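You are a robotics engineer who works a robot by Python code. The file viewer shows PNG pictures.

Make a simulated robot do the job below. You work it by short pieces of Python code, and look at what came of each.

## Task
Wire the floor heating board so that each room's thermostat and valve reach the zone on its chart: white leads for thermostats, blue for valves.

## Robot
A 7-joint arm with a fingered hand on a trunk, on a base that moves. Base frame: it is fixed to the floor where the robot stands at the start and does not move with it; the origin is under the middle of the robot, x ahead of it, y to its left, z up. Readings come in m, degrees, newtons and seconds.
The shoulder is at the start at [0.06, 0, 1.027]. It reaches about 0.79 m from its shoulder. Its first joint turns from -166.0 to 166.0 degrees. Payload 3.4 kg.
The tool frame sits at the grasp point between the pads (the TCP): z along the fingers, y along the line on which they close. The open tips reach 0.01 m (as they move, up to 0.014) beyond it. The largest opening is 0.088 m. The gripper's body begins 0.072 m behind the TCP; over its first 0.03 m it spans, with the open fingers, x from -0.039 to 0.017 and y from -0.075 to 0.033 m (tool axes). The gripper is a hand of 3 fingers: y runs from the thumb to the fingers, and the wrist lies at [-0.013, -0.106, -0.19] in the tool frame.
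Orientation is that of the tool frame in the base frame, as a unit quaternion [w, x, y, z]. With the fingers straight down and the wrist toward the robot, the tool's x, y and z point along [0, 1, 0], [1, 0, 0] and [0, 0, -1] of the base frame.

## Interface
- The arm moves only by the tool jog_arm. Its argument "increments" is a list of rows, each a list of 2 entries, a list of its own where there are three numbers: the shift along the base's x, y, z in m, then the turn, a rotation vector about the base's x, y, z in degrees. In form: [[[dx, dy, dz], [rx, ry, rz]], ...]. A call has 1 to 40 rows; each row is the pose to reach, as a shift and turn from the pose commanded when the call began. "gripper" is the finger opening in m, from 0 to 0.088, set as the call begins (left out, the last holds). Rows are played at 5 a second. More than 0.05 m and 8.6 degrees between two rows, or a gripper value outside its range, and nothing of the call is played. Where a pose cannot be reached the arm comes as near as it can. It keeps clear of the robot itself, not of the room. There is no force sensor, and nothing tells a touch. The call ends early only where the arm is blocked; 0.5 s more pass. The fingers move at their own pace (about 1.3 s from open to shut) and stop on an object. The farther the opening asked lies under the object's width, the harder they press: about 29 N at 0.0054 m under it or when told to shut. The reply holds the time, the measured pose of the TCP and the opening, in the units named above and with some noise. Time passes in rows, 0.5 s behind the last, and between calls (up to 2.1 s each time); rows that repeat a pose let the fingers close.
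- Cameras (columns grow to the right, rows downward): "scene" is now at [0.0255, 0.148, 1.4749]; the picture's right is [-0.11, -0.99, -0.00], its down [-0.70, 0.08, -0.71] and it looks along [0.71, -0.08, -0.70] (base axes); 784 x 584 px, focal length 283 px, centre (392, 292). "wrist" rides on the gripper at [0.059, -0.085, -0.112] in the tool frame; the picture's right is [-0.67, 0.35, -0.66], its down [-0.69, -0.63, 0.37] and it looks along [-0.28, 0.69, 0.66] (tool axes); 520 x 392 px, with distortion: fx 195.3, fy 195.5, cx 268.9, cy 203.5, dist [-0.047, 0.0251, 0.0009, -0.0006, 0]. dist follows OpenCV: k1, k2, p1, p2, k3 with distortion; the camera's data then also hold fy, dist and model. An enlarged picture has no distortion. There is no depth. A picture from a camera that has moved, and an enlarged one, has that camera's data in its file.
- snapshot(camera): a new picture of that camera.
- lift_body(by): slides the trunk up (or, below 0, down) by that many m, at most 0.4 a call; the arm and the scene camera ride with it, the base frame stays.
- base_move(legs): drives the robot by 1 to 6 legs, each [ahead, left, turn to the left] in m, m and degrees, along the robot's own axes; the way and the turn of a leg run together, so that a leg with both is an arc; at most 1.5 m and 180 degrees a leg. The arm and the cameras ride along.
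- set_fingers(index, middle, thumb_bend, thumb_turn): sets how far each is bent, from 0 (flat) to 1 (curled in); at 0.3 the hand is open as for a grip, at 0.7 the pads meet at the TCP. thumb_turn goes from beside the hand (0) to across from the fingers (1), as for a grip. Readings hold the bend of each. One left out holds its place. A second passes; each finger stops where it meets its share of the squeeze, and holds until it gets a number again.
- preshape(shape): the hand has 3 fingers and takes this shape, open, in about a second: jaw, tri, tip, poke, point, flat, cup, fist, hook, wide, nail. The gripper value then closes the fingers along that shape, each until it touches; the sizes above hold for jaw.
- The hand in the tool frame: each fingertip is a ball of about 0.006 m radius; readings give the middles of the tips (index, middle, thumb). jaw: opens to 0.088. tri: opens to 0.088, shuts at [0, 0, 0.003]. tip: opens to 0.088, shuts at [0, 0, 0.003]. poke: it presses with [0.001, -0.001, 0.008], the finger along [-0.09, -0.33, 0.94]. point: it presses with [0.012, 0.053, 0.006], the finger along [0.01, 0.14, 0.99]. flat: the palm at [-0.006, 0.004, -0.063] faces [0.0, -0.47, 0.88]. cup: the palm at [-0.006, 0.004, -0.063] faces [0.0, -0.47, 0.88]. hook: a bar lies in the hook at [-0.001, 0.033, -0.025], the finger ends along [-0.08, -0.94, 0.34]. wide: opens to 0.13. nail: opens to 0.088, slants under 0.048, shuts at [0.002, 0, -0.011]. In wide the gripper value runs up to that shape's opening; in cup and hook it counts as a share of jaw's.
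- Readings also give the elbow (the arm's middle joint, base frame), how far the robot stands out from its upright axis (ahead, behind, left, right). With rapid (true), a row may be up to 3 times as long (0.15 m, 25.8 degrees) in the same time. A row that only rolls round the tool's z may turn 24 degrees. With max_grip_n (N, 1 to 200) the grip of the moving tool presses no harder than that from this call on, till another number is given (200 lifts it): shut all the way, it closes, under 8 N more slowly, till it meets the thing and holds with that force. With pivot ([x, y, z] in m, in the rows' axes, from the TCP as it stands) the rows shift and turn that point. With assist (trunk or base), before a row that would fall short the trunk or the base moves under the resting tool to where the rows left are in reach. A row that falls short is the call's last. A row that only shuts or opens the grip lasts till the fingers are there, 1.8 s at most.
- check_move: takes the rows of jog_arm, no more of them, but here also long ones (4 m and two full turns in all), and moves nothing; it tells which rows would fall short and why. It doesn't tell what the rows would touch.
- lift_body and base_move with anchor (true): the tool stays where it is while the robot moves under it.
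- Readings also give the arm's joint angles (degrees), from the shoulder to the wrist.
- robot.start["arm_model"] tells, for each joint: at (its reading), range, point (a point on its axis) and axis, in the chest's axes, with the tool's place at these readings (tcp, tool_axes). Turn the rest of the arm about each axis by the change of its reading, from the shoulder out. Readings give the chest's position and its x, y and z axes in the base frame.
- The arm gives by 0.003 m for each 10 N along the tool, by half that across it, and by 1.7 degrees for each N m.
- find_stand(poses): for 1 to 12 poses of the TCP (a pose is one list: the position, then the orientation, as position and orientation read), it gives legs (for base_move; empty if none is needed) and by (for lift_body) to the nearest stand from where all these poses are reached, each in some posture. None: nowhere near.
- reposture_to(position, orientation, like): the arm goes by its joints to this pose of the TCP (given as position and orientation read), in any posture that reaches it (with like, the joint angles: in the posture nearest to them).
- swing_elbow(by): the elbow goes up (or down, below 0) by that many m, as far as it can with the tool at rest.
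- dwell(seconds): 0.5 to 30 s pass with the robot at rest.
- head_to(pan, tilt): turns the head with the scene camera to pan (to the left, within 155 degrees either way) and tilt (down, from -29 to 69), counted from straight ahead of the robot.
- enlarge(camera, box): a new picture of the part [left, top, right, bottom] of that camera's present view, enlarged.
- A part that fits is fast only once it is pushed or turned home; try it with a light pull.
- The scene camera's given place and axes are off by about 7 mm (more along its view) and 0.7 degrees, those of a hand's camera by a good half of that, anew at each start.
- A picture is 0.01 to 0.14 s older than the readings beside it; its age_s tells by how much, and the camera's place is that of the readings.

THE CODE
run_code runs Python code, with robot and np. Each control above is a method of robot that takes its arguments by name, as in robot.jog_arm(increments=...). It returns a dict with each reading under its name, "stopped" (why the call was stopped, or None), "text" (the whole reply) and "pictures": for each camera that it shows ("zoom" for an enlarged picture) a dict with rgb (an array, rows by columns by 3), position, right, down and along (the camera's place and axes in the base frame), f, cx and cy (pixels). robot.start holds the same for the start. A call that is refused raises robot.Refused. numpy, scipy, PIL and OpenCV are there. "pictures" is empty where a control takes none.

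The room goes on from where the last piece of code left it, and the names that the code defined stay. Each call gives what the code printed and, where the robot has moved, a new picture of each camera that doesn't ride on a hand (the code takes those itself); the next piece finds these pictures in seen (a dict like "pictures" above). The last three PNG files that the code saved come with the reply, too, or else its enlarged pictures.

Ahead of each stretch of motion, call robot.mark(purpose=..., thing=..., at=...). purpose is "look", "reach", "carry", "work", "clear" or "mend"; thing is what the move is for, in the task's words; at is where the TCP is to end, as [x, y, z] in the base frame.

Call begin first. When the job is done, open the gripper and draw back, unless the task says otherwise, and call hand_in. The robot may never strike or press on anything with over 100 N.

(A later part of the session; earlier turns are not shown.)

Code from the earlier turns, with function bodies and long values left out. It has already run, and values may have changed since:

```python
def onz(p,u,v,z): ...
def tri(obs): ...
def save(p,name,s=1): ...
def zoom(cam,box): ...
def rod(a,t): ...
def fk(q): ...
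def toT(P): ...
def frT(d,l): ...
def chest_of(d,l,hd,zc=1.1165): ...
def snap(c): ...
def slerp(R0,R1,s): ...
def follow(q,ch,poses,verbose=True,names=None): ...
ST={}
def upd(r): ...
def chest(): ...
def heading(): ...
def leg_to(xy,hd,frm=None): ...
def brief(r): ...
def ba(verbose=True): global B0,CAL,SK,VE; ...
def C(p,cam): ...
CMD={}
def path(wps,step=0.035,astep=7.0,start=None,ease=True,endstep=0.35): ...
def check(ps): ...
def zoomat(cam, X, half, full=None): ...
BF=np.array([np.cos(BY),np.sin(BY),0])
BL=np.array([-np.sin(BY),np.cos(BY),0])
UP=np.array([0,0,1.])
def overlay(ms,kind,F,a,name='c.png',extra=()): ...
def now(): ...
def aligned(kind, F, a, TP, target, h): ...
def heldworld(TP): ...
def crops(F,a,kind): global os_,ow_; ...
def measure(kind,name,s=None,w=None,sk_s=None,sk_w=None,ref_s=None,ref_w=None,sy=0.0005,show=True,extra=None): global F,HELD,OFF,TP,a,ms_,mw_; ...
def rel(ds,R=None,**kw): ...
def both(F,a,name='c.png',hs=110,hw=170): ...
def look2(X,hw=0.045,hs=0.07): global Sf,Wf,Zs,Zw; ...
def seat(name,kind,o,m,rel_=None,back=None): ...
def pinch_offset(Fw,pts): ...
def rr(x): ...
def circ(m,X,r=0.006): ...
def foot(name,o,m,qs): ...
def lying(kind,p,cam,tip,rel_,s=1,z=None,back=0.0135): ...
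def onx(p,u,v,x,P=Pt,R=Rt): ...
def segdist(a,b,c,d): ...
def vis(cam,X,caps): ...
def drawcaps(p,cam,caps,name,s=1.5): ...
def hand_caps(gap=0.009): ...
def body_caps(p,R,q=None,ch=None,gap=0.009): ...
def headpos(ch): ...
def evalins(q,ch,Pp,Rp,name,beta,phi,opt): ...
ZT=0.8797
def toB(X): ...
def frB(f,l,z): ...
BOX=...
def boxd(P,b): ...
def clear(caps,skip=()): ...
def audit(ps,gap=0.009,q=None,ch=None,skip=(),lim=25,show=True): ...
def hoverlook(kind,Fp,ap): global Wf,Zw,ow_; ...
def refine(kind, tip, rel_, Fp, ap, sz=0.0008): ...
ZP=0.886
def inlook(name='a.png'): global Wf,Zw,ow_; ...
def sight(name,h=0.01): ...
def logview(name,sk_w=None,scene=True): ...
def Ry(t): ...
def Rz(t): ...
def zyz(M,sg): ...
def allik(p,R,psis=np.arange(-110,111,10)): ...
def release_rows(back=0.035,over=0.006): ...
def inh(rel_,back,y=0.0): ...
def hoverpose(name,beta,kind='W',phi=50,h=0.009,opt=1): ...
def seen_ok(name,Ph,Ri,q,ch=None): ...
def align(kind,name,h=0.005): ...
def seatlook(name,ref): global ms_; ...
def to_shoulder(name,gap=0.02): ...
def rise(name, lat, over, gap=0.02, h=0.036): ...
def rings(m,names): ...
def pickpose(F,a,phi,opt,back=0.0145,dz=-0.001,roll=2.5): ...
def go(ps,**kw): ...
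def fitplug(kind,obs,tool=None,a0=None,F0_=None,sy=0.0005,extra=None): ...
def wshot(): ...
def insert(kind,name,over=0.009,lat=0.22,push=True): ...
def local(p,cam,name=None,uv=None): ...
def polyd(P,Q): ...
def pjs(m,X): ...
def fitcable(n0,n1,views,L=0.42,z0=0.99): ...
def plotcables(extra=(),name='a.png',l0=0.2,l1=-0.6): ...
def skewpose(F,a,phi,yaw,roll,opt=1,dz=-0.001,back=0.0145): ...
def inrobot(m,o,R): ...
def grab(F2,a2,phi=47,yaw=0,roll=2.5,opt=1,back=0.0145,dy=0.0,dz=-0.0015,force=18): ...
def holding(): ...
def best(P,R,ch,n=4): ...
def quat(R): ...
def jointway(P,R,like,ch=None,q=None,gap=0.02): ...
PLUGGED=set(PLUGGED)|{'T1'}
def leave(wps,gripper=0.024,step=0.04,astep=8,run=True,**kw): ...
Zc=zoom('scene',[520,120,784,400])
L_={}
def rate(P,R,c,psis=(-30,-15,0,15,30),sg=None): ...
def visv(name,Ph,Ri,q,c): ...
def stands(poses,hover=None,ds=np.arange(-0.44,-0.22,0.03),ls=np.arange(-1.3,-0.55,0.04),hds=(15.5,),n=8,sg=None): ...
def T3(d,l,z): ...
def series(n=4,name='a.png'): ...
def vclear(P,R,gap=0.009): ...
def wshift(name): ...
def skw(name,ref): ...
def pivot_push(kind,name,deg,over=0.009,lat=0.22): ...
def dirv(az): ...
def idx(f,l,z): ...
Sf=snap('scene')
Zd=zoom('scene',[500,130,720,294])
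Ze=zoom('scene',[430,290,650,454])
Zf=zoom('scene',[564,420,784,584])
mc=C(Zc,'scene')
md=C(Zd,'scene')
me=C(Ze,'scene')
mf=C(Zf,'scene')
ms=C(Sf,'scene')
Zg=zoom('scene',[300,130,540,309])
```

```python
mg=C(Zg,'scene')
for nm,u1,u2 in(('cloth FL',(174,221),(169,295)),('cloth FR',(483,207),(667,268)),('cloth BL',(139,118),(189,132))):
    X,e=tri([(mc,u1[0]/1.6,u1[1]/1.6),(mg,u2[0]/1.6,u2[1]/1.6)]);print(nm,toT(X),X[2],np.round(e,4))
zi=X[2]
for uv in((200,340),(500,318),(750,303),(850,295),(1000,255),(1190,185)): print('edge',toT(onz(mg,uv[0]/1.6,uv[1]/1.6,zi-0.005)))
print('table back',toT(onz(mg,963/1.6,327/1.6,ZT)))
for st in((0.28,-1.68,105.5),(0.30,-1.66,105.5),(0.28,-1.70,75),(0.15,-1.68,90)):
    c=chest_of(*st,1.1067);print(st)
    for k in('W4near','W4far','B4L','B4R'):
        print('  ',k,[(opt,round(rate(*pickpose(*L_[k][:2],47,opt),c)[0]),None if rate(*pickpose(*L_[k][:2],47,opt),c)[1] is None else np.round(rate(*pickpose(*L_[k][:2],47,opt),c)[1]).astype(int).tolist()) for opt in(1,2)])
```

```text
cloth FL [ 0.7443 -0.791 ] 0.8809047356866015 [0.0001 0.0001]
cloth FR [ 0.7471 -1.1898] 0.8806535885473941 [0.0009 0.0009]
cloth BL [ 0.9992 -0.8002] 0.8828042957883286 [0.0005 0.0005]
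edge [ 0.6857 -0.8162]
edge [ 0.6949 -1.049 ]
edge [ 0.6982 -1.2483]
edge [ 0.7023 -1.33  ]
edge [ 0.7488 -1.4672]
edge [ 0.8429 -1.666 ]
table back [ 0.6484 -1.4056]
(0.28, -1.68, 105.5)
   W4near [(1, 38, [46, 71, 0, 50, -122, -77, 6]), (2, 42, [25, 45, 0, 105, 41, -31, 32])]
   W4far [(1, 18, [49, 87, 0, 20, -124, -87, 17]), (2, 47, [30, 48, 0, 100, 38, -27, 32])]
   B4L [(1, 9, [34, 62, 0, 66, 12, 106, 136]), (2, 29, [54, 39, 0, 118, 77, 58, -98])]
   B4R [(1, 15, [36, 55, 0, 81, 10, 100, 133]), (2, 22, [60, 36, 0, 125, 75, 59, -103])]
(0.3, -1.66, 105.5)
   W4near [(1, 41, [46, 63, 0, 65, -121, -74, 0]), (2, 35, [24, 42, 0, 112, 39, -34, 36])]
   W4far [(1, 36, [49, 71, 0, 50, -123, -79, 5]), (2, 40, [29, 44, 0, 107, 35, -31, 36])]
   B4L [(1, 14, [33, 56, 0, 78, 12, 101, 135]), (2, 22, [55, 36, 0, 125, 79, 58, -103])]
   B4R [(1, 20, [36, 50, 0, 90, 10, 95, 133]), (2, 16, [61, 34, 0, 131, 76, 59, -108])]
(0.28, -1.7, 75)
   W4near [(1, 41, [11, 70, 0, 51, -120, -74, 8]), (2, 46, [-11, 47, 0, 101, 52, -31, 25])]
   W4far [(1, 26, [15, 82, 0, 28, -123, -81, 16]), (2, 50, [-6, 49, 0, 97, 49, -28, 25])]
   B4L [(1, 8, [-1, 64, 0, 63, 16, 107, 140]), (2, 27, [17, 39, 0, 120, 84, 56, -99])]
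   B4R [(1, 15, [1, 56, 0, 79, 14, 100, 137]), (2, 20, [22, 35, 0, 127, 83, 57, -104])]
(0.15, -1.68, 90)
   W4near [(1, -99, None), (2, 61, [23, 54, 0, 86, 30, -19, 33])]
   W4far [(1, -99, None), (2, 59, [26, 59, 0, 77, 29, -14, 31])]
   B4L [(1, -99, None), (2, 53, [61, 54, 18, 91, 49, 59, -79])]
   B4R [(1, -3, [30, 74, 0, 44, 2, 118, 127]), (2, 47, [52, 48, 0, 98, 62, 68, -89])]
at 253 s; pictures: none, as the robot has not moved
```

```python
def rectd(P,b): return np.hypot(np.maximum(np.maximum(b[0]-P[:,0],P[:,0]-b[1]),0),np.maximum(np.maximum(b[2]-P[:,1],P[:,1]-b[3]),0))
def trip(sts,q=None,start=None,show=True):
    o,h=(chest()[0][:2],heading()) if start is None else start;legs=[];q=np.array(ST['joint angles']) if q is None else q
    p,R,pts,_=fk(q);arm=np.r_[pts,[p]]
    xs=np.linspace(-0.26,0.25,9);ys=np.linspace(-0.24,0.24,9)
    fp=np.array([(x,y) for x in xs for y in ys]);w={}
    for d,l,hd in sts:
        lg=leg_to(frT(d,l),hd,(o,h));legs.append(lg)
        for s in np.linspace(0,1,25):
            th=np.radians(lg[2]*s);a_=np.radians(h)+th/2;oo=o+Rz(a_)[:2,:2]@np.array(lg[:2])*s*np.sinc(th/2/np.pi);Rr=Rz(np.radians(h)+th)[:2,:2]
            P=toT(oo+fp@Rr.T);A=toT(oo+arm[:,:2]@Rr.T)
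            for k,v in(('table1',rectd(P,(0.04,0.65,-1.395,0)).min()),('table2',rectd(P,(0.575,1.2,-2.9,-1.74)).min()),('cupboard',rectd(P,(-1.3,-0.58,-3,-1.93)).min()),('pole',np.linalg.norm(A-[0.6,-1.8],axis=1).min())):
                w[k]=min(w.get(k,9),round(float(v),3))
        o,h=frT(d,l),hd
    if show: print(np.round(legs,3).tolist(),w)
    return legs
SIDE=(0.29,-1.68,105.5);c2=chest_of(*SIDE,1.1067);ch=chest()
Pp,Rp=pickpose(*L_['W4far'][:2],47,1)
def carried(P,R,c2,c1=None):
    c1=c1 or chest();M=c1[1]@c2[1].T;return c1[0]+M@(P-c2[0]),M@R
Pt,Rt=carried(Pp+UP*0.2+np.r_[frT(-0.08,-0.06)-frT(0,0),0],Rp,c2);print(toT(Pt),Pt)
ps=leave([(Pt,Rt)],run=False,skip=('ZT4',));Q=audit(ps,gap=0.02,skip=('ZT4',),show=False);print(check(ps))
for mid in((-0.28,-1.60,60),(-0.25,-1.66,75),(-0.2,-1.70,95)):
    trip([mid,SIDE],Q[-1])
```

```text
[ 0.1374 -1.3231] [ 0.7082 -0.703   1.0882]
rows 25 end q [  94.   78.  100.   82.  -31.   71. -117.] err 0.0000 margin 39 max dq 12 min|q6| 0 {'ctl': (2.6, 'tip', 0), 'sign': (13.5, 'finger', 0), 'plugT5': (20.1, 'flange', 0)}
every row is in reach
fingertips at the last pose, as now bent (base frame): [[0.707, -0.695, 1.084], [0.681, -0.714, 1.128], [0.714, -0.712, 1.085]]
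[[-0.126, -0.517, 45.162], [0.151, -0.571, 45.5]] {'table1': 0.031, 'table2': 0.045, 'cupboard': 0.187, 'pole': 0.197}
[[-0.2, -0.577, 60.162], [0.125, -0.532, 30.5]] {'table1': 0.035, 'table2': 0.045, 'cupboard': 0.142, 'pole': 0.202}
[[-0.294, -0.621, 80.162], [0.065, -0.487, 10.5]] {'table1': 0.035, 'table2': 0.045, 'cupboard': 0.081, 'pole': 0.206}
at 253 s; pictures: scene
```

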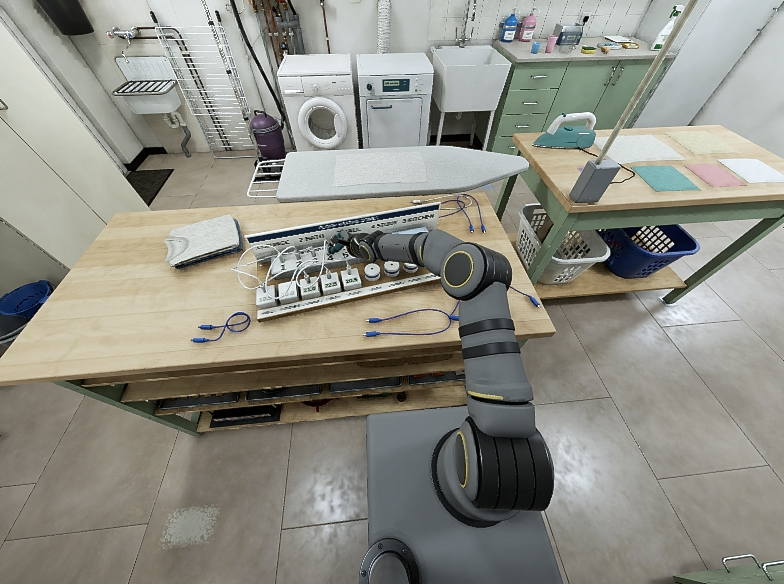

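```python
robot.mark(purpose='clear',thing='white plug in zone 4',at=Pt.tolist())
pre,bk=release_rows()
ps=leave([(bk[0]+UP*0.11-0.03*BF-0.05*BL,bk[1])],skip=('ZT4',))
Sf=snap('scene');save(zoomat('scene',SK['ZT3']-0.04*BF,0.17,Sf),'c.png',1.5)
q1=jointway(Pt,Rt,[47,40,0,85,-125,-90,15])
```

```text
rows 10 end q [ 34.  50.  64.  87. -37.  15.  51.] err 0.0000 margin 55 max dq 6 min|q6| 0 {'ctl': (2.6, 'tip', 0), 'sign': (13.5, 'finger', 0), 'plugT5': (20.1, 'flange', 0)}
t 255.3 rows 10 stop None pos [ 0.7303 -0.2464  1.0747] err mm [ 0.3 -0.8 -0.3] deg 0.3 gap 0.0249 q [34.9, 51.4, 65.9, 86.6, -42.2, 16.3, 54.7]
goal q [  47.   30.   -1.   82. -123.  -83.   13.] err 0.0000
   [ 0.732 -0.245  1.075] sign (89.1, 'mid')
   [ 0.809 -0.325  1.077] sign (76.6, 'tip')
   [ 0.85  -0.405  1.092] sign (87.9, 'tip')
   [ 0.856 -0.48   1.103] sign (112.7, 'tip')
   [ 0.834 -0.551  1.104] sign (150.2, 'tip')
   [ 0.784 -0.626  1.095] valves (163.9, 'tip')
   [ 0.708 -0.703  1.088] table (199.7, 'tip')
at 255 s; pictures: scene, c.png
```

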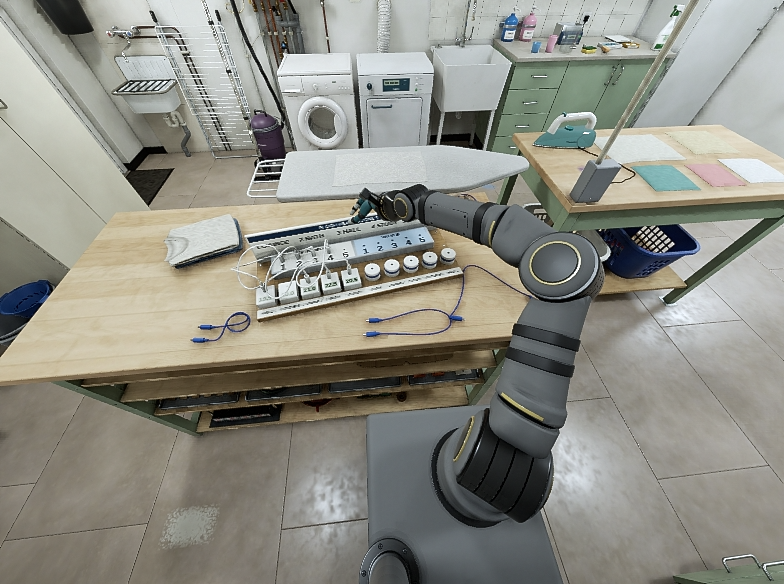

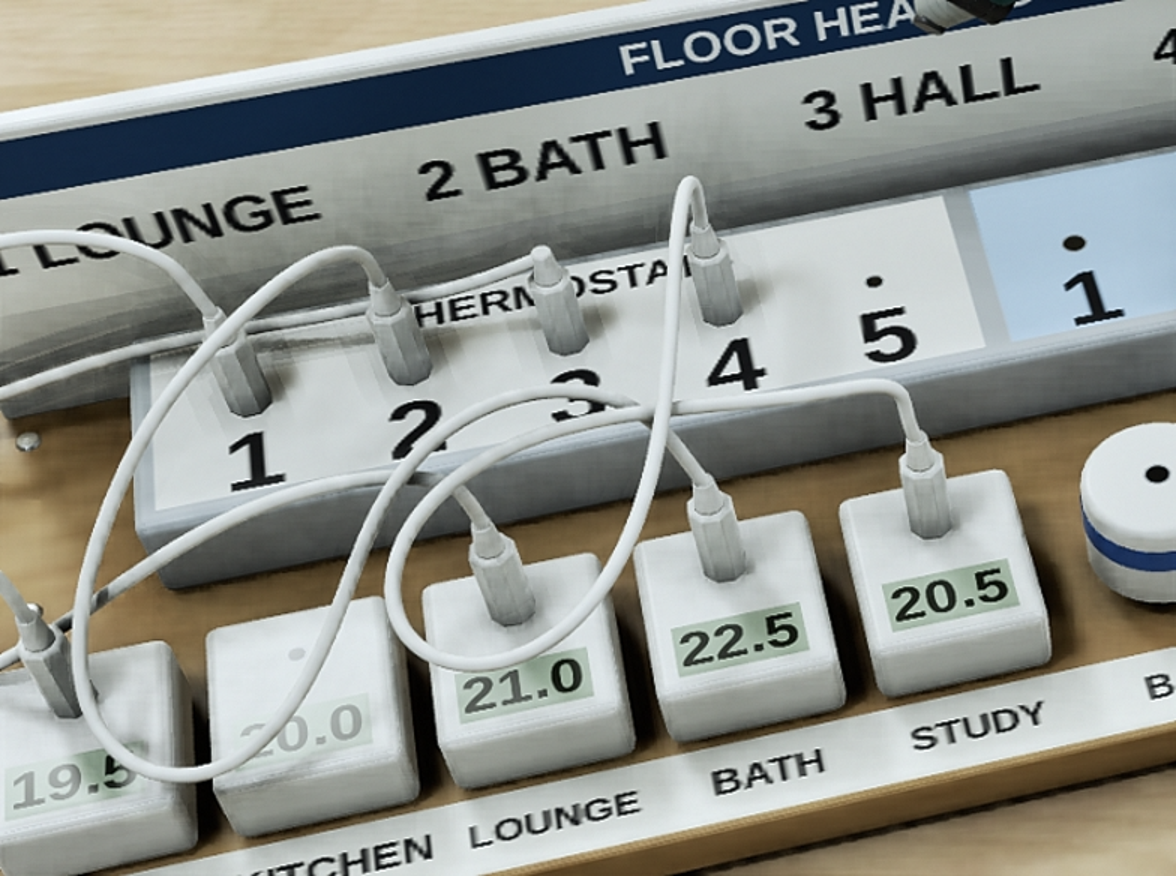

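```python
ZLOOP=zoomat('scene',SK['T2']+UP*0.04,0.17,Sf)
robot.mark(purpose='reach',thing='white lead behind the sign, for the KITCHEN thermostat',at=(Pp+UP*0.03).tolist())
r=upd(robot.reposture_to(position=Pt.tolist(),orientation=quat(Rt),like=[float(x) for x in q1]));brief(r)
legs=trip([(-0.26,-1.65,68),(0.28,-1.69,105.5)])
r=upd(robot.base_move(legs=legs[:1]));brief(r);print(toT(chest()[0]),r['stands out'])
```

```text
t 258.4 stop None pos [0.7085, -0.7033, 1.0894] gap 0.0249 q [46.2, 30.4, -2.1, 81.6, -122.6, -83.2, 12.8] chest [0.1739, -0.6058, 1.1073] hd 14.8
[[-0.17, -0.567, 53.155], [0.139, -0.534, 37.5]] {'table1': 0.045, 'table2': 0.055, 'cupboard': 0.159, 'pole': 0.347}
t 261.8 stop None pos [0.8059, -0.7382, 1.0876] gap 0.0249 q [46.1, 30.4, -2.1, 81.6, -122.6, -83.2, 12.9] chest [0.4145, -1.1174, 1.1077] hd 69.0
[-0.2567 -1.6436] [0.506, 0.263, 0.276, 0.395]
at 262 s; pictures: scene, 652_zoom.png
```

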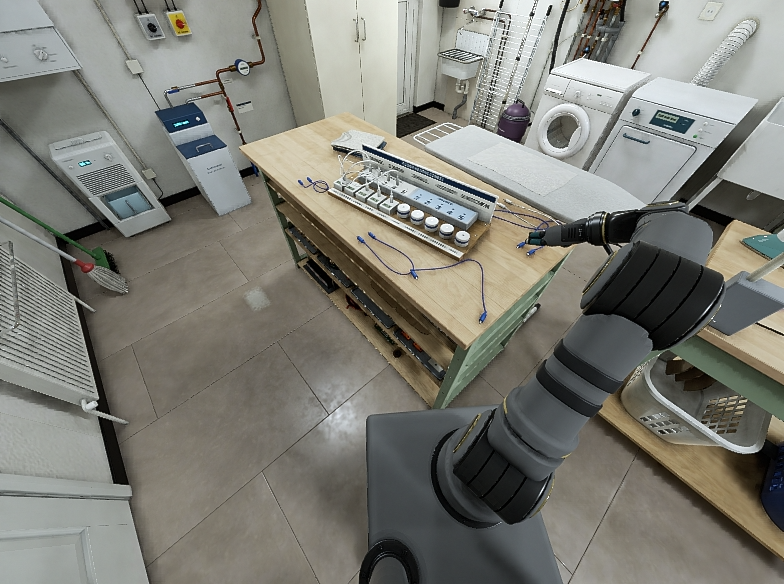

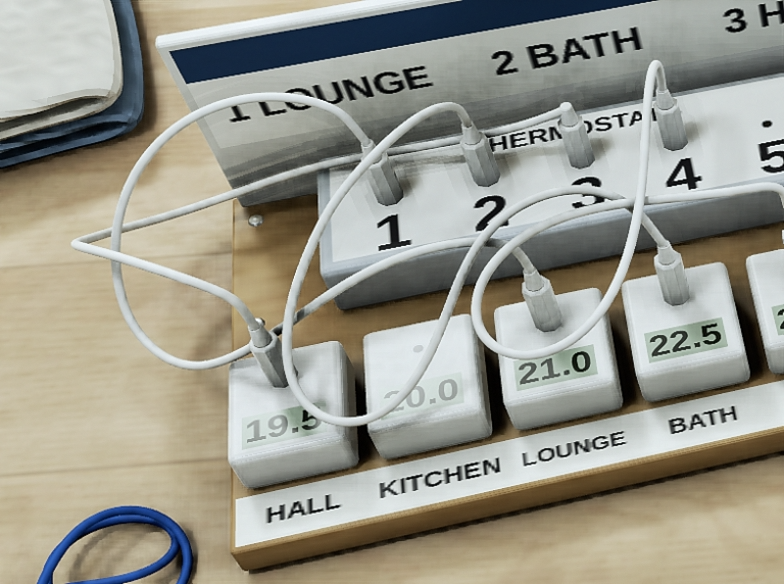

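```python
Sf=snap('scene');Zh=zoom('scene',[410,240,630,404]);save(Zh,'a.png',1.5)
ZLOOP2=zoomat('scene',SK['T2']+UP*0.04,0.17,Sf);save(ZLOOP2,'b.png',1.5)
m=C(Sf,'scene');print(toT(onz(m,437,407,0)),toT(onz(m,622,420,0.19)))
```

```text
[ 0.0977 -1.3738] [ 0.6248 -1.9777]
at 262 s; pictures: a.png, b.png
```

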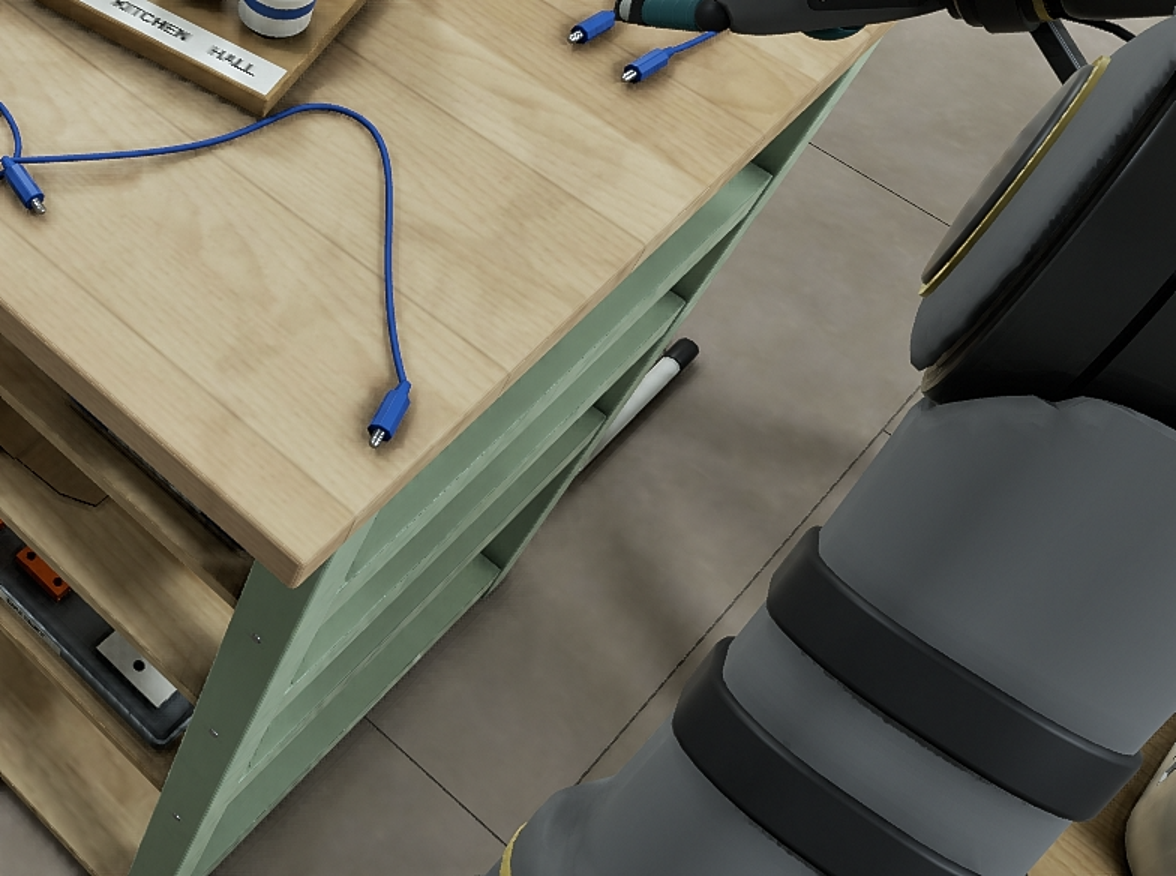

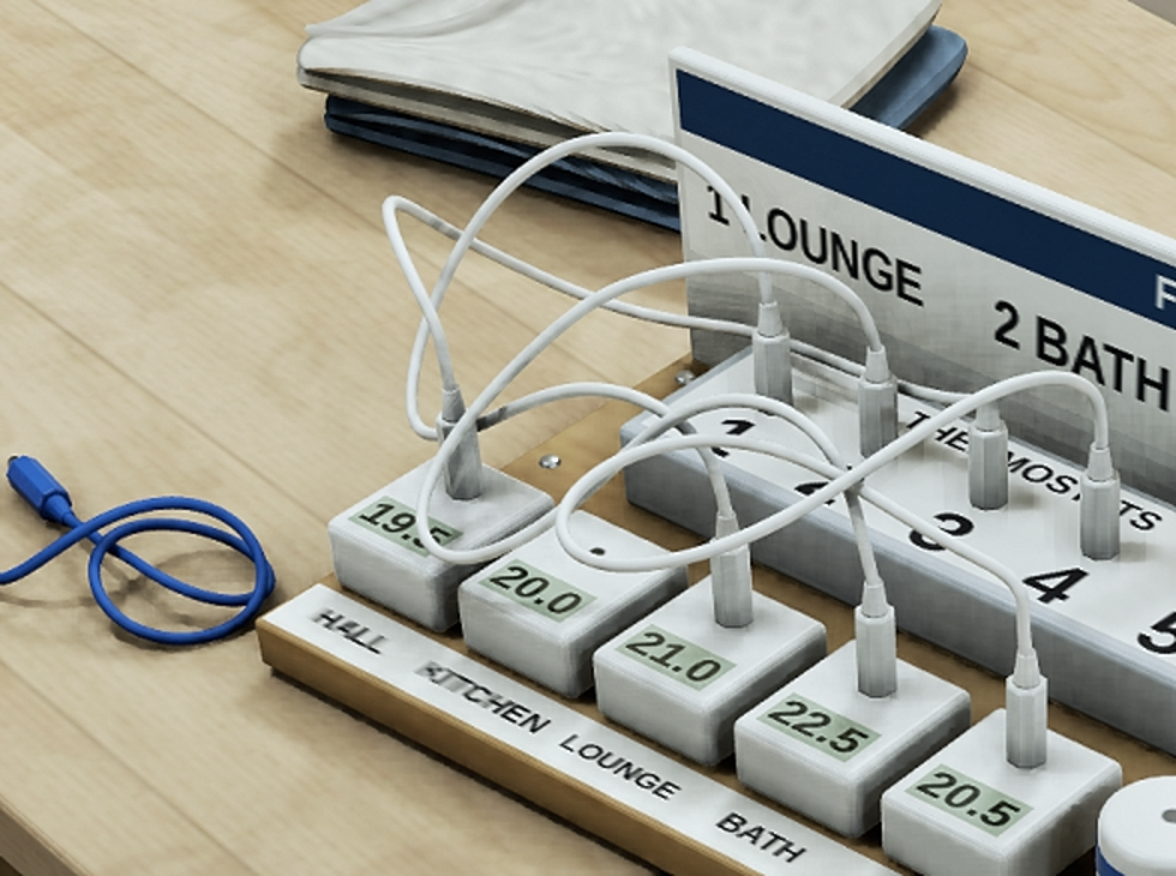

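```python
legs=trip([(0.285,-1.685,105.5)])
r=upd(robot.base_move(legs=legs));brief(r);print(toT(chest()[0]),r['stands out']);now()
Sf=snap('scene');Z1=zoomat('scene',T3(0.53,-1.22,0.886),0.22,Sf);save(Z1,'a.png',1.6)
```

```text
[[0.133, -0.536, 36.478]] {'table1': 0.04, 'table2': 0.05, 'cupboard': 0.165, 'pole': 0.349}
t 265.1 stop None pos [1.0351, -0.4729, 1.0886] gap 0.0249 q [46.1, 30.4, -2.1, 81.6, -122.6, -83.2, 12.9] chest [0.9463, -1.0098, 1.1081] hd 105.7
[ 0.2845 -1.6825] [0.506, 0.266, 0.275, 0.395]
at 265 s; pictures: scene, a.png
```

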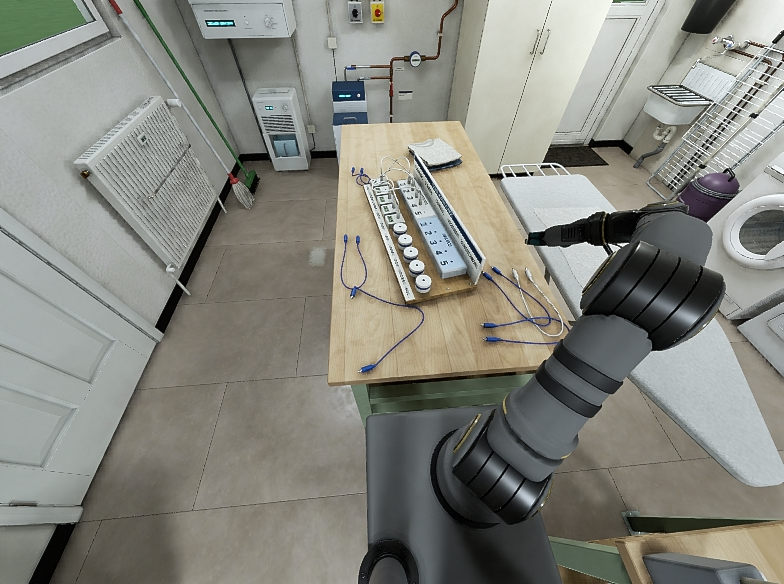

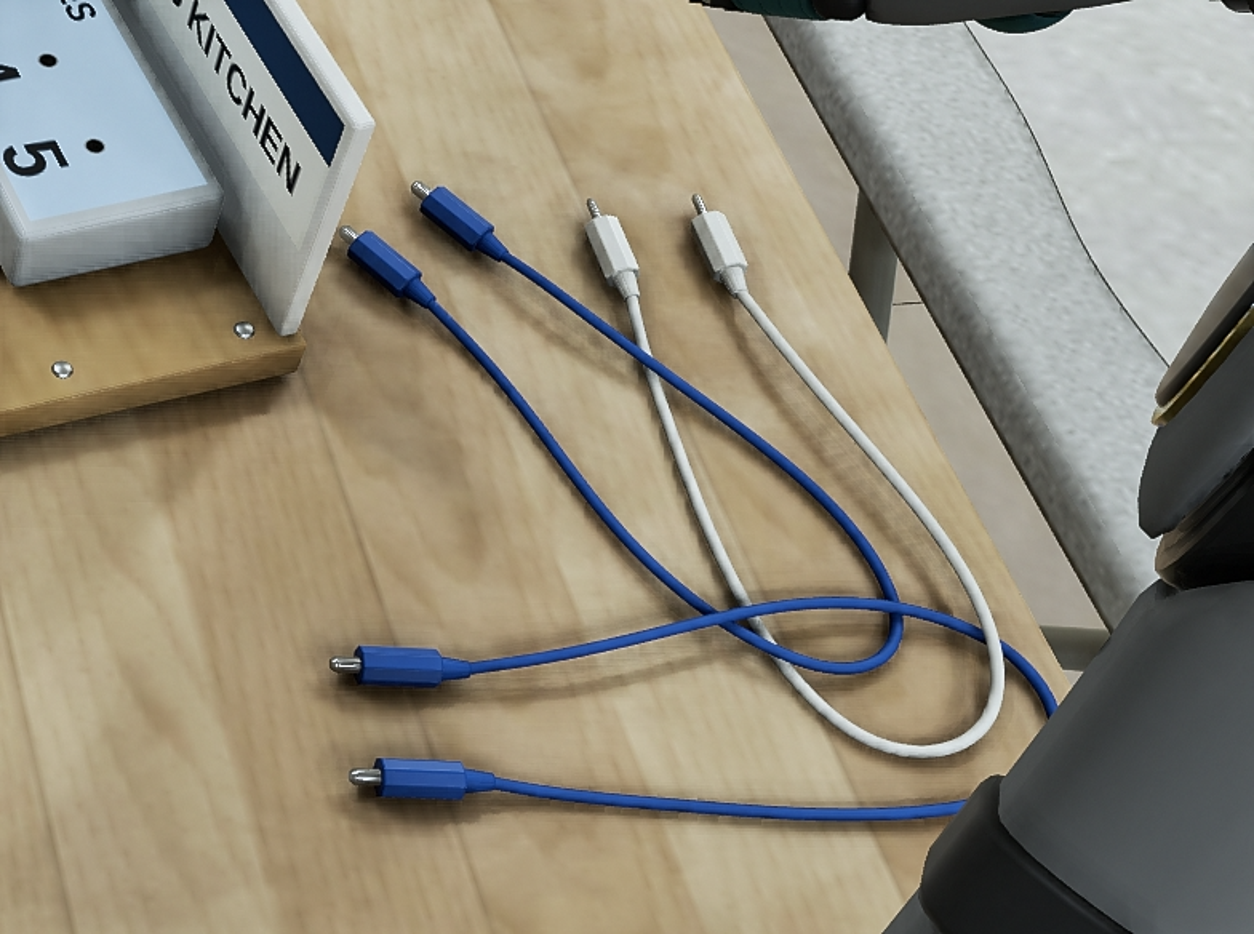

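```python
L_['B4L']=lying('B',Z1,'scene',(338,664),(470,669),1.6)
L_['B4R']=lying('B',Z1,'scene',(357,777),(494,782),1.6)
L_['B5n']=lying('B',Z1,'scene',(347,234),(432,303),1.6)
L_['B5f']=lying('B',Z1,'scene',(419,188),(503,255),1.6)
L_['W4near']=lying('W',Z1,'scene',(592,204),(631,296),1.6)
L_['W4far']=lying('W',Z1,'scene',(697,199),(740,291),1.6)
BOX['board']=BOX['board']
TAZ=15.5
def placed(d,l,az,phi,opt,dz=0.0):
    a_=dirv(az+TAZ);return pickpose(T3(d,l,ZP)+0.0145*a_,a_,phi,opt,dz=dz)
ch=chest();q0=np.array(ST['joint angles'])
for phi in(60,75,90):
    Pp,Rp=pickpose(*L_['B4L'][:2],phi,2);Pd,Rd=placed(0.075,-1.31,172,phi,2);print('B4',phi)
    o=follow(q0,ch,[(Pp+UP*0.1,Rp),(Pp,Rp),((Pp+Pd)/2+UP*0.04,Rp),(Pd,Rd)])
for phi in(47,55):
    Pp,Rp=pickpose(*L_['B5n'][:2],phi,2);Pd,Rd=placed(0.065,-1.235,150,phi,2);print('B5',phi)
    o2=follow(o[-1][0],ch,[(Pp+UP*0.1,Rp),(Pp,Rp),(T3(0.44,-1.24,0.93),Rp),(T3(0.25,-1.25,0.93),Rd),(Pd,Rd)]);print({k:v for k,v in clear(body_caps(Pp,Rp,o2[1][0],ch,0.022)).items() if v[0]<40})
```

```text
len 0.0431 (model 0.0425) az -171.3 face [ 0.965 -0.599  0.886] table [ 0.4126 -1.2918]
len 0.0433 (model 0.0425) az -171.2 face [ 0.9711 -0.6403  0.886 ] table [ 0.4074 -1.3332]
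len 0.0421 (model 0.0425) az 137.2 face [ 0.9659 -0.4111  0.886 ] table [ 0.4638 -1.111 ]
len 0.0419 (model 0.0425) az 136.5 face [ 0.9931 -0.3815  0.886 ] table [ 0.4979 -1.0898]
len 0.0462 (model 0.0483) az 104.1 face [ 1.0564 -0.3837  0.886 ] table [ 0.5583 -1.1089]
len 0.0463 (model 0.0483) az 104.4 face [ 1.0963 -0.3732  0.886 ] table [ 0.5996 -1.1095]
B4 60
   0 [  37.   12.  -13.  128. -109.  -53.   94.] err 0.0000 0.0000 m 19 elbow [ 0.97 -0.87  1.36]
   1 [ 40.  31. -10. 127. -92. -51.  72.] err 0.0000 0.0000 m 18 elbow [ 1.   -0.8   1.31]
   2 [ 23.   6.   5. 147. -60. -35.  65.] err 0.0647 0.0646 m 0 elbow [ 0.93 -0.89  1.36]
   3 [-11.  22.  21. 147.  15. -39.  28.] err 0.0083 0.0918 m 0 elbow [ 0.86 -0.84  1.34]
B4 75
   0 [  35.    2.   -8.  135. -112.  -36.   94.] err 0.0000 0.0000 m 12 elbow [ 0.95 -0.91  1.37]
   1 [ 37.  22.  -6. 135. -81. -35.  58.] err 0.0000 0.0000 m 11 elbow [ 0.98 -0.83  1.34]
   2 [ 15.  -2.  11. 147. -37. -18.  47.] err 0.0839 0.0838 m 0 elbow [ 0.92 -0.93  1.37]
   3 [-14.  20.  26. 142.  54. -33.  -9.] err 0.0000 0.0856 m 0 elbow [ 0.86 -0.86  1.34]
B4 90
   0 [  34.   -4.    0.  140. -115.  -19.   95.] err 0.0000 0.0000 m 7 elbow [ 0.93 -0.94  1.37]
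   1 [ 31.  17.  -3. 141. -51. -22.  29.] err 0.0000 0.0000 m 5 elbow [ 0.96 -0.85  1.35]
   2 [ -2.  -2.   7. 147.  48. -13. -35.] err 0.0631 0.0646 m 0 elbow [ 0.92 -0.93  1.37]
   3 [-22.  23.  25. 134.  86. -40. -43.] err 0.0000 0.0374 m 0 elbow [ 0.84 -0.86  1.34]
B5 47
   0 [ 44.  25.  18. 117. -14. -16.  57.] err 0.0000 0.0000 m 3 elbow [ 0.99 -0.82  1.33]
   1 [ 39.  43.  12. 113. -11. -30.  51.] err 0.0000 0.0000 m 31 elbow [ 1.   -0.76  1.28]
   2 [ 47.  20.  14. 143. -18. -38.  56.] err 0.0000 0.0000 m 4 elbow [ 0.99 -0.84  1.34]
   3 [ 35.  17.  26. 147. -20. -41.  52.] err 0.0440 0.0440 m 0 elbow [ 0.95 -0.85  1.35]
   4 [  0.  39.  34. 135.  31. -54.  27.] err 0.0000 0.0328 m 0 elbow [ 0.86 -0.78  1.29]
{'board': (21.1, 'finger'), 'sign': (19.5, 'finger'), 'table': (-0.9, 'tip')}
B5 55
   0 [ 37.  24.  13. 114.  11.  -8.  31.] err 0.0000 0.0000 m 5 elbow [ 0.97 -0.82  1.33]
   1 [ 39.  41.  15. 112.   7. -23.  30.] err 0.0000 0.0000 m 33 elbow [ 1.   -0.77  1.28]
   2 [ 52.  18.  23. 142.  -4. -29.  41.] err 0.0000 0.0000 m 5 elbow [ 0.98 -0.86  1.35]
   3 [ 40.  13.  36. 147.  -6. -32.  40.] err 0.0364 0.0364 m 0 elbow [ 0.95 -0.86  1.36]
   4 [  1.  37.  38. 133.  44. -50.  12.] err 0.0000 0.0182 m 0 elbow [ 0.86 -0.78  1.3 ]
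{'board': (20.4, 'finger'), 'sign': (17.8, 'finger'), 'table': (-0.9, 'tip')}
at 265 s; pictures: none, as the robot has not moved
```

```python
c2=chest_of(0.275,-1.785,105.5,1.1067)
for phi in(50,60,70):
    Pp,Rp=pickpose(*L_['B4L'][:2],phi,2);Pd,Rd=placed(0.075,-1.31,172,phi,2);print('B4',phi)
    o=follow(q0,c2,[(Pp+UP*0.1,Rp),(Pp,Rp),((Pp+Pd)/2+UP*0.04,Rp),(Pd,Rd)])
for phi in(50,):
    Pp,Rp=pickpose(*L_['B5n'][:2],phi,2);Pd,Rd=placed(0.065,-1.235,150,phi,2);print('B5',phi)
    o2=follow(o[-1][0],c2,[(Pp+UP*0.1,Rp),(Pp,Rp),(T3(0.44,-1.24,0.93),Rp),(T3(0.25,-1.25,0.93),Rd),(Pd,Rd)])
trip([(0.275,-1.785,105.5)])
# front picks afterwards
for nm,d,l,az in(('B4',0.075,-1.31,172),('B5',0.065,-1.235,150),('B4',0.075,-1.31,150),('B5',0.06,-1.235,125)):
    P,R=placed(d,l,az,47,1,-0.001);print(nm,az,{k:v for k,v in clear(body_caps(P,R,gap=0.024)).items() if v[0]<30})
    stands([(P,R)],ds=(-0.33,-0.28,-0.24),ls=(-1.0,-1.1,-1.2,-1.3,-1.4),n=4)
```

```text
B4 50
   0 [  32.   31.  -12.  104. -104.  -60.  107.] err 0.0000 0.0000 m 34 elbow [ 1.   -0.9   1.31]
   1 [ 34.  46.  -9. 101. -94. -57.  93.] err 0.0000 0.0000 m 43 elbow [ 1.02 -0.85  1.26]
   2 [ 20.  26.   2. 128. -71. -41.  82.] err 0.0000 0.0000 m 19 elbow [ 0.96 -0.91  1.33]
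   3 [ -6.  33.  10. 130. -17. -36.  52.] err 0.0000 0.0000 m 15 elbow [ 0.88 -0.89  1.31]
B4 60
   0 [  28.   26.  -12.  108. -107.  -50.  106.] err 0.0000 0.0000 m 35 elbow [ 0.99 -0.91  1.33]
   1 [ 31.  41.  -9. 107. -93. -47.  87.] err 0.0000 0.0000 m 39 elbow [ 1.01 -0.87  1.28]
   2 [ 16.  21.   3. 130. -67. -30.  78.] err 0.0000 0.0000 m 17 elbow [ 0.95 -0.93  1.34]
   3 [-19.  30.   2. 128.  -5. -26.  43.] err 0.0000 0.0000 m 15 elbow [ 0.86 -0.92  1.32]
B4 70
   0 [  24.   21.  -12.  112. -110.  -40.  105.] err 0.0000 0.0000 m 35 elbow [ 0.97 -0.93  1.34]
   1 [ 29.  36.  -7. 112. -90. -36.  81.] err 0.0000 0.0000 m 35 elbow [ 0.99 -0.88  1.3 ]
   2 [ 11.  18.   4. 131. -59. -18.  69.] err 0.0000 0.0000 m 16 elbow [ 0.94 -0.94  1.34]
   3 [-39.  29. -14. 125.  10. -16.  33.] err 0.0000 0.0000 m 15 elbow [ 0.83 -0.96  1.32]
B5 50
   0 [ 25.  40.   4.  87. -19.  -2.  68.] err 0.0000 0.0000 m 21 elbow [ 0.98 -0.86  1.28]
   1 [ 19.  54.  -4.  85. -15. -14.  68.] err 0.0000 0.0000 m 60 elbow [ 0.96 -0.82  1.23]
   2 [ 17.  30.  -8. 120. -14. -25.  65.] err 0.0000 0.0000 m 27 elbow [ 0.96 -0.89  1.32]
   3 [ 10.  26.   4. 128. -25. -29.  64.] err 0.0000 0.0000 m 19 elbow [ 0.93 -0.91  1.33]
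   4 [-26.  40.  -1. 115.  25. -30.  40.] err 0.0000 0.0000 m 20 elbow [ 0.82 -0.91  1.29]
[[-0.102, 0.01, -0.165]] {'table1': 0.037, 'table2': 0.05, 'cupboard': 0.615, 'pole': 0.28}
B4 172 {'board': (24.7, 'cam'), 'valves': (24.8, 'cam'), 'table': (-1.3, 'tip')}
47 -0.24 -1.0 15.5 [47] None
42 -0.24 -1.1 15.5 [42] None
40 -0.28 -1.0 15.5 [40] None
38 -0.28 -1.1 15.5 [38] None
B5 150 {'board': (18.0, 'cam'), 'valves': (7.3, 'cam'), 'table': (-1.3, 'tip')}
31 -0.24 -1.0 15.5 [31] None
29 -0.24 -1.1 15.5 [29] None
27 -0.24 -1.2 15.5 [27] None
24 -0.24 -1.3 15.5 [24] None
B4 150 {'table': (-1.3, 'tip')}
29 -0.24 -1.1 15.5 [29] None
27 -0.24 -1.2 15.5 [27] None
27 -0.24 -1.0 15.5 [27] None
25 -0.24 -1.3 15.5 [25] None
B5 125 {'table': (-1.3, 'tip')}
26 -0.24 -1.3 15.5 [26] None
25 -0.24 -1.4 15.5 [25] None
25 -0.24 -1.2 15.5 [25] None
22 -0.24 -1.1 15.5 [22] None
at 265 s; pictures: none, as the robot has not moved
```

```python
Fp,ap,_=L_['B4L'];Pp,Rp=pickpose(Fp,ap,55,2)
robot.mark(purpose='reach',thing='blue lead lying on the white one',at=(Pp+UP*0.03).tolist())
r=upd(robot.base_move(legs=[leg_to(frT(0.275,-1.785),105.5)]));brief(r);print(toT(chest()[0]));now()
ps=path([(Pp+UP*0.11,slerp(CMD['R'],Rp,0.9)),(Pp+UP*0.03,Rp)],step=0.035,astep=8);audit(ps);go(ps);hoverlook('B',Fp,ap)
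```

```text
t 266.6 stop None pos [1.053, -0.5718, 1.0882] gap 0.0249 q [46.1, 30.4, -2.1, 81.7, -122.6, -83.2, 12.8] chest [0.9637, -1.1081, 1.1074] hd 105.6
[ 0.2749 -1.7819]
rows 17 end q [ 27.  39. -16. 106. -94. -55.  94.] err 0.0000 margin 32 max dq 7 min|q6| 55 {}
t 271.2 rows 17 stop None pos [ 0.983  -0.5994  0.9167] err mm [ 1.7 -2.7 -0.6] deg 0.3 gap 0.0249 q [35.3, 38.1, -6.6, 106.4, -98.5, -51.2, 93.6]
at 271 s; pictures: scene, a.png
```

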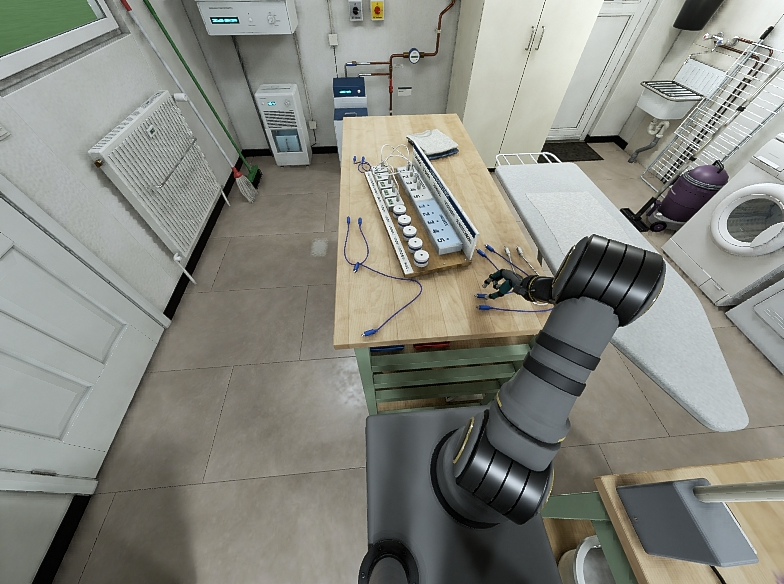

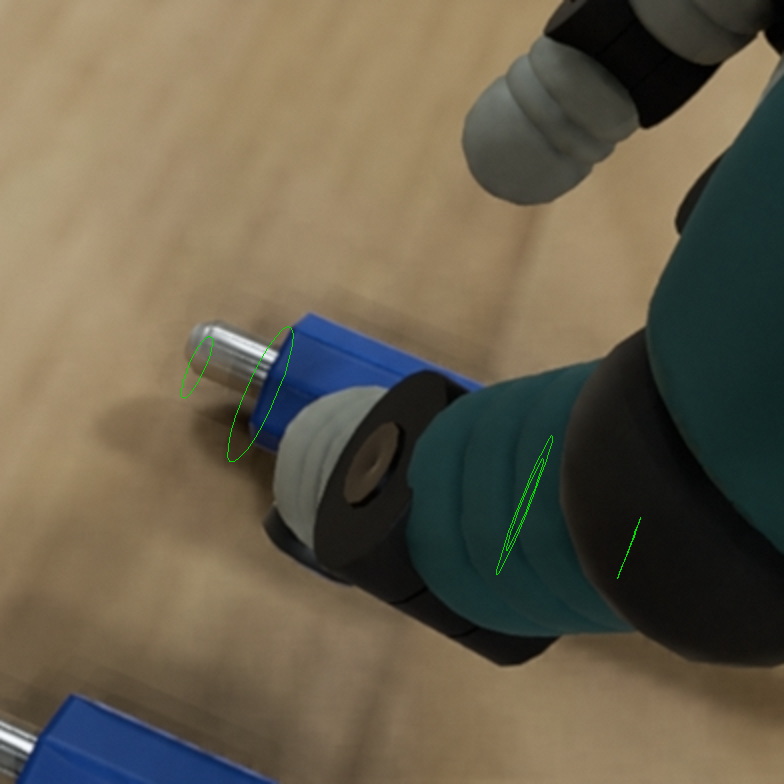

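```python
F2,a2=refine('B',(217,353),None,Fp,ap)
grab(F2,a2,phi=55,opt=2,dz=-0.002,force=17);print(holding())
```

```text
shift mm [0.6896 1.9778 0.4322] daz -0.4 res [-0.2  0.2  0.6  1.6  0.5 -0.3]
t 272.4 rows 4 stop None pos [ 0.9833 -0.5943  0.8905] err mm [1.3 0.5 3.8] deg 0.2 gap 0.0252 q [37.4, 43.0, -4.0, 104.1, -96.6, -49.7, 90.8]
t 274.2 rows 3 stop None pos [ 0.9819 -0.594   0.89  ] err mm [-0.1  0.8  3.3] deg 0.2 gap 0.0057 q [37.4, 43.0, -3.9, 104.2, -96.5, -49.7, 90.7]
[[0.0007, 0.0075, 0.0031], [-0.0061, -0.0027, -0.0453], [0.0024, -0.0121, 0.0027]]
tips apart 0.0196 [0.0007 0.0075 0.0031] [ 0.0024 -0.0121  0.0027]
True
at 274 s; pictures: scene, a.png
```

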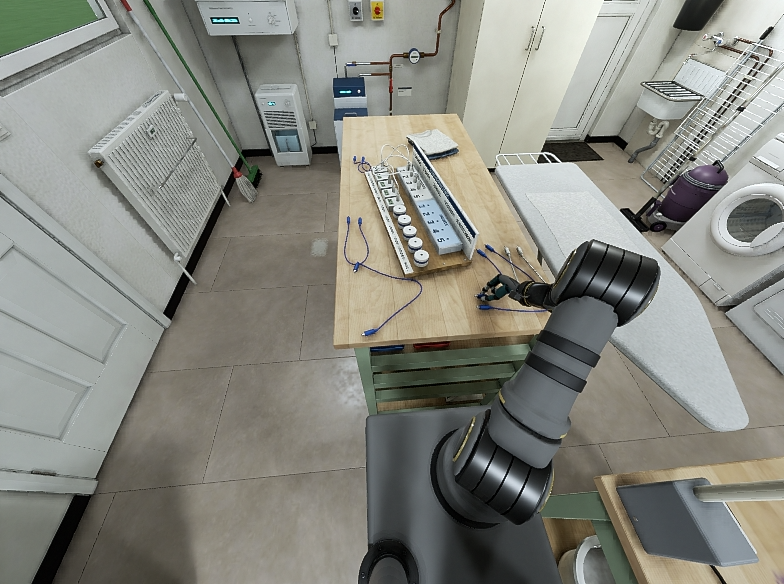

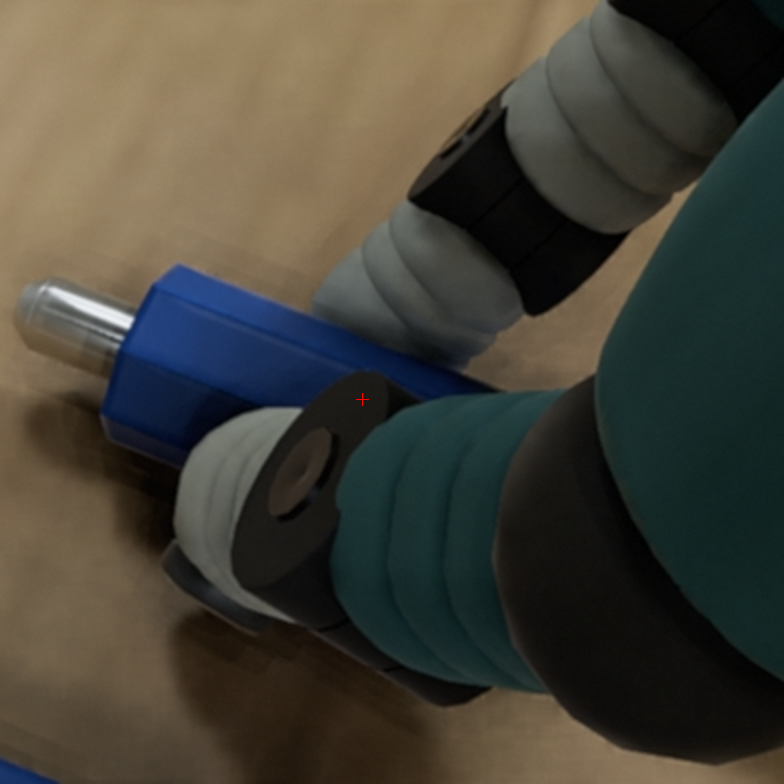

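```python
p0,R0=CMD['p'].copy(),CMD['R'].copy()
def pitch(R,a_,deg): ax=np.cross(a_,UP);return rod(ax/np.linalg.norm(ax),np.radians(deg))@R
print('pin dir after pitch',pitch(np.eye(3),a2,45)@a2)
Pd,Rd=placed(0.075,-1.31,165,55,2)
wps=[(p0+UP*0.02,R0),(T3(0.45,-1.30,1.03),pitch(R0,a2,15)),(T3(0.49,-1.305,1.20),pitch(R0,a2,38))]
w2=[(T3(0.50,-1.305,1.36),pitch(R0,a2,45))]
w3=[(T3(0.40,-1.325,1.28),pitch(R0,a2,35)),(T3(0.22,-1.33,1.08),pitch(R0,a2,15)),(Pd+UP*0.03,Rd),(Pd,Rd)]
ps=path(wps+w2+w3,step=0.035,astep=8);Q=audit(ps);print(check(ps));print(np.round(Q[::4]))
robot.mark(purpose='carry',thing='blue lead off the white one, to the front of the table',at=Pd.tolist())
ps=path(wps,step=0.03,astep=7);go(ps);print(holding())
Sf=snap('scene');save(zoomat('scene',T3(0.5,-1.27,0.95),0.26,Sf),'c.png',1.5);save(snap('wrist'),'b.png',2)
```

```text
pin dir after pitch [-0.6998 -0.1011  0.7071]
rows 34 end q [-11.  31.  12. 131.   7. -33.  37.] err 0.0258 margin 0 max dq 22 min|q6| 23 {'table': (0.4, 'tip', 33)}
would fall short: row 14, 15 (row 14: joint 7 at its end (1 is at the shoulder); short by 0.022 m and 1.0 degrees; another posture of the arm reaches the last pose; with assist the robot looks for a place from which the rows are in reach)
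fingertips at the last pose, as now bent (base frame): [[0.645, -0.699, 0.889], [0.679, -0.71, 0.923], [0.645, -0.718, 0.889]]
[[  36.   40.   -5.  105.  -98.  -50.   93.]
 [  39.   32.  -11.   97. -105.  -72.  117.]
 [  46.   33.   -9.   80. -102.  -92.  142.]
 [  53.   33.   -3.   57.  -98.  -98.  169.]
 [  46.   16.   -6.   80. -101.  -93.  161.]
 [  38.   -0.   -2.  112. -105.  -74.  142.]
 [  30.   -5.    7.  133.  -96.  -51.  125.]
 [  17.    5.   21.  139.  -52.  -25.   89.]
 [ -11.   27.   12.  132.    7.  -30.   37.]]
t 277.4 rows 13 stop None pos [ 1.0435 -0.5895  1.2036] err mm [0.4 1.5 3.6] deg 0.4 gap 0.0056 q [48.1, 33.3, -7.8, 75.1, -100.1, -94.4, 148.7]
tips apart 0.0179 [0.0001 0.0066 0.0042] [ 0.0025 -0.0113  0.0027]
True
at 279 s; pictures: scene, c.png, b.png
```

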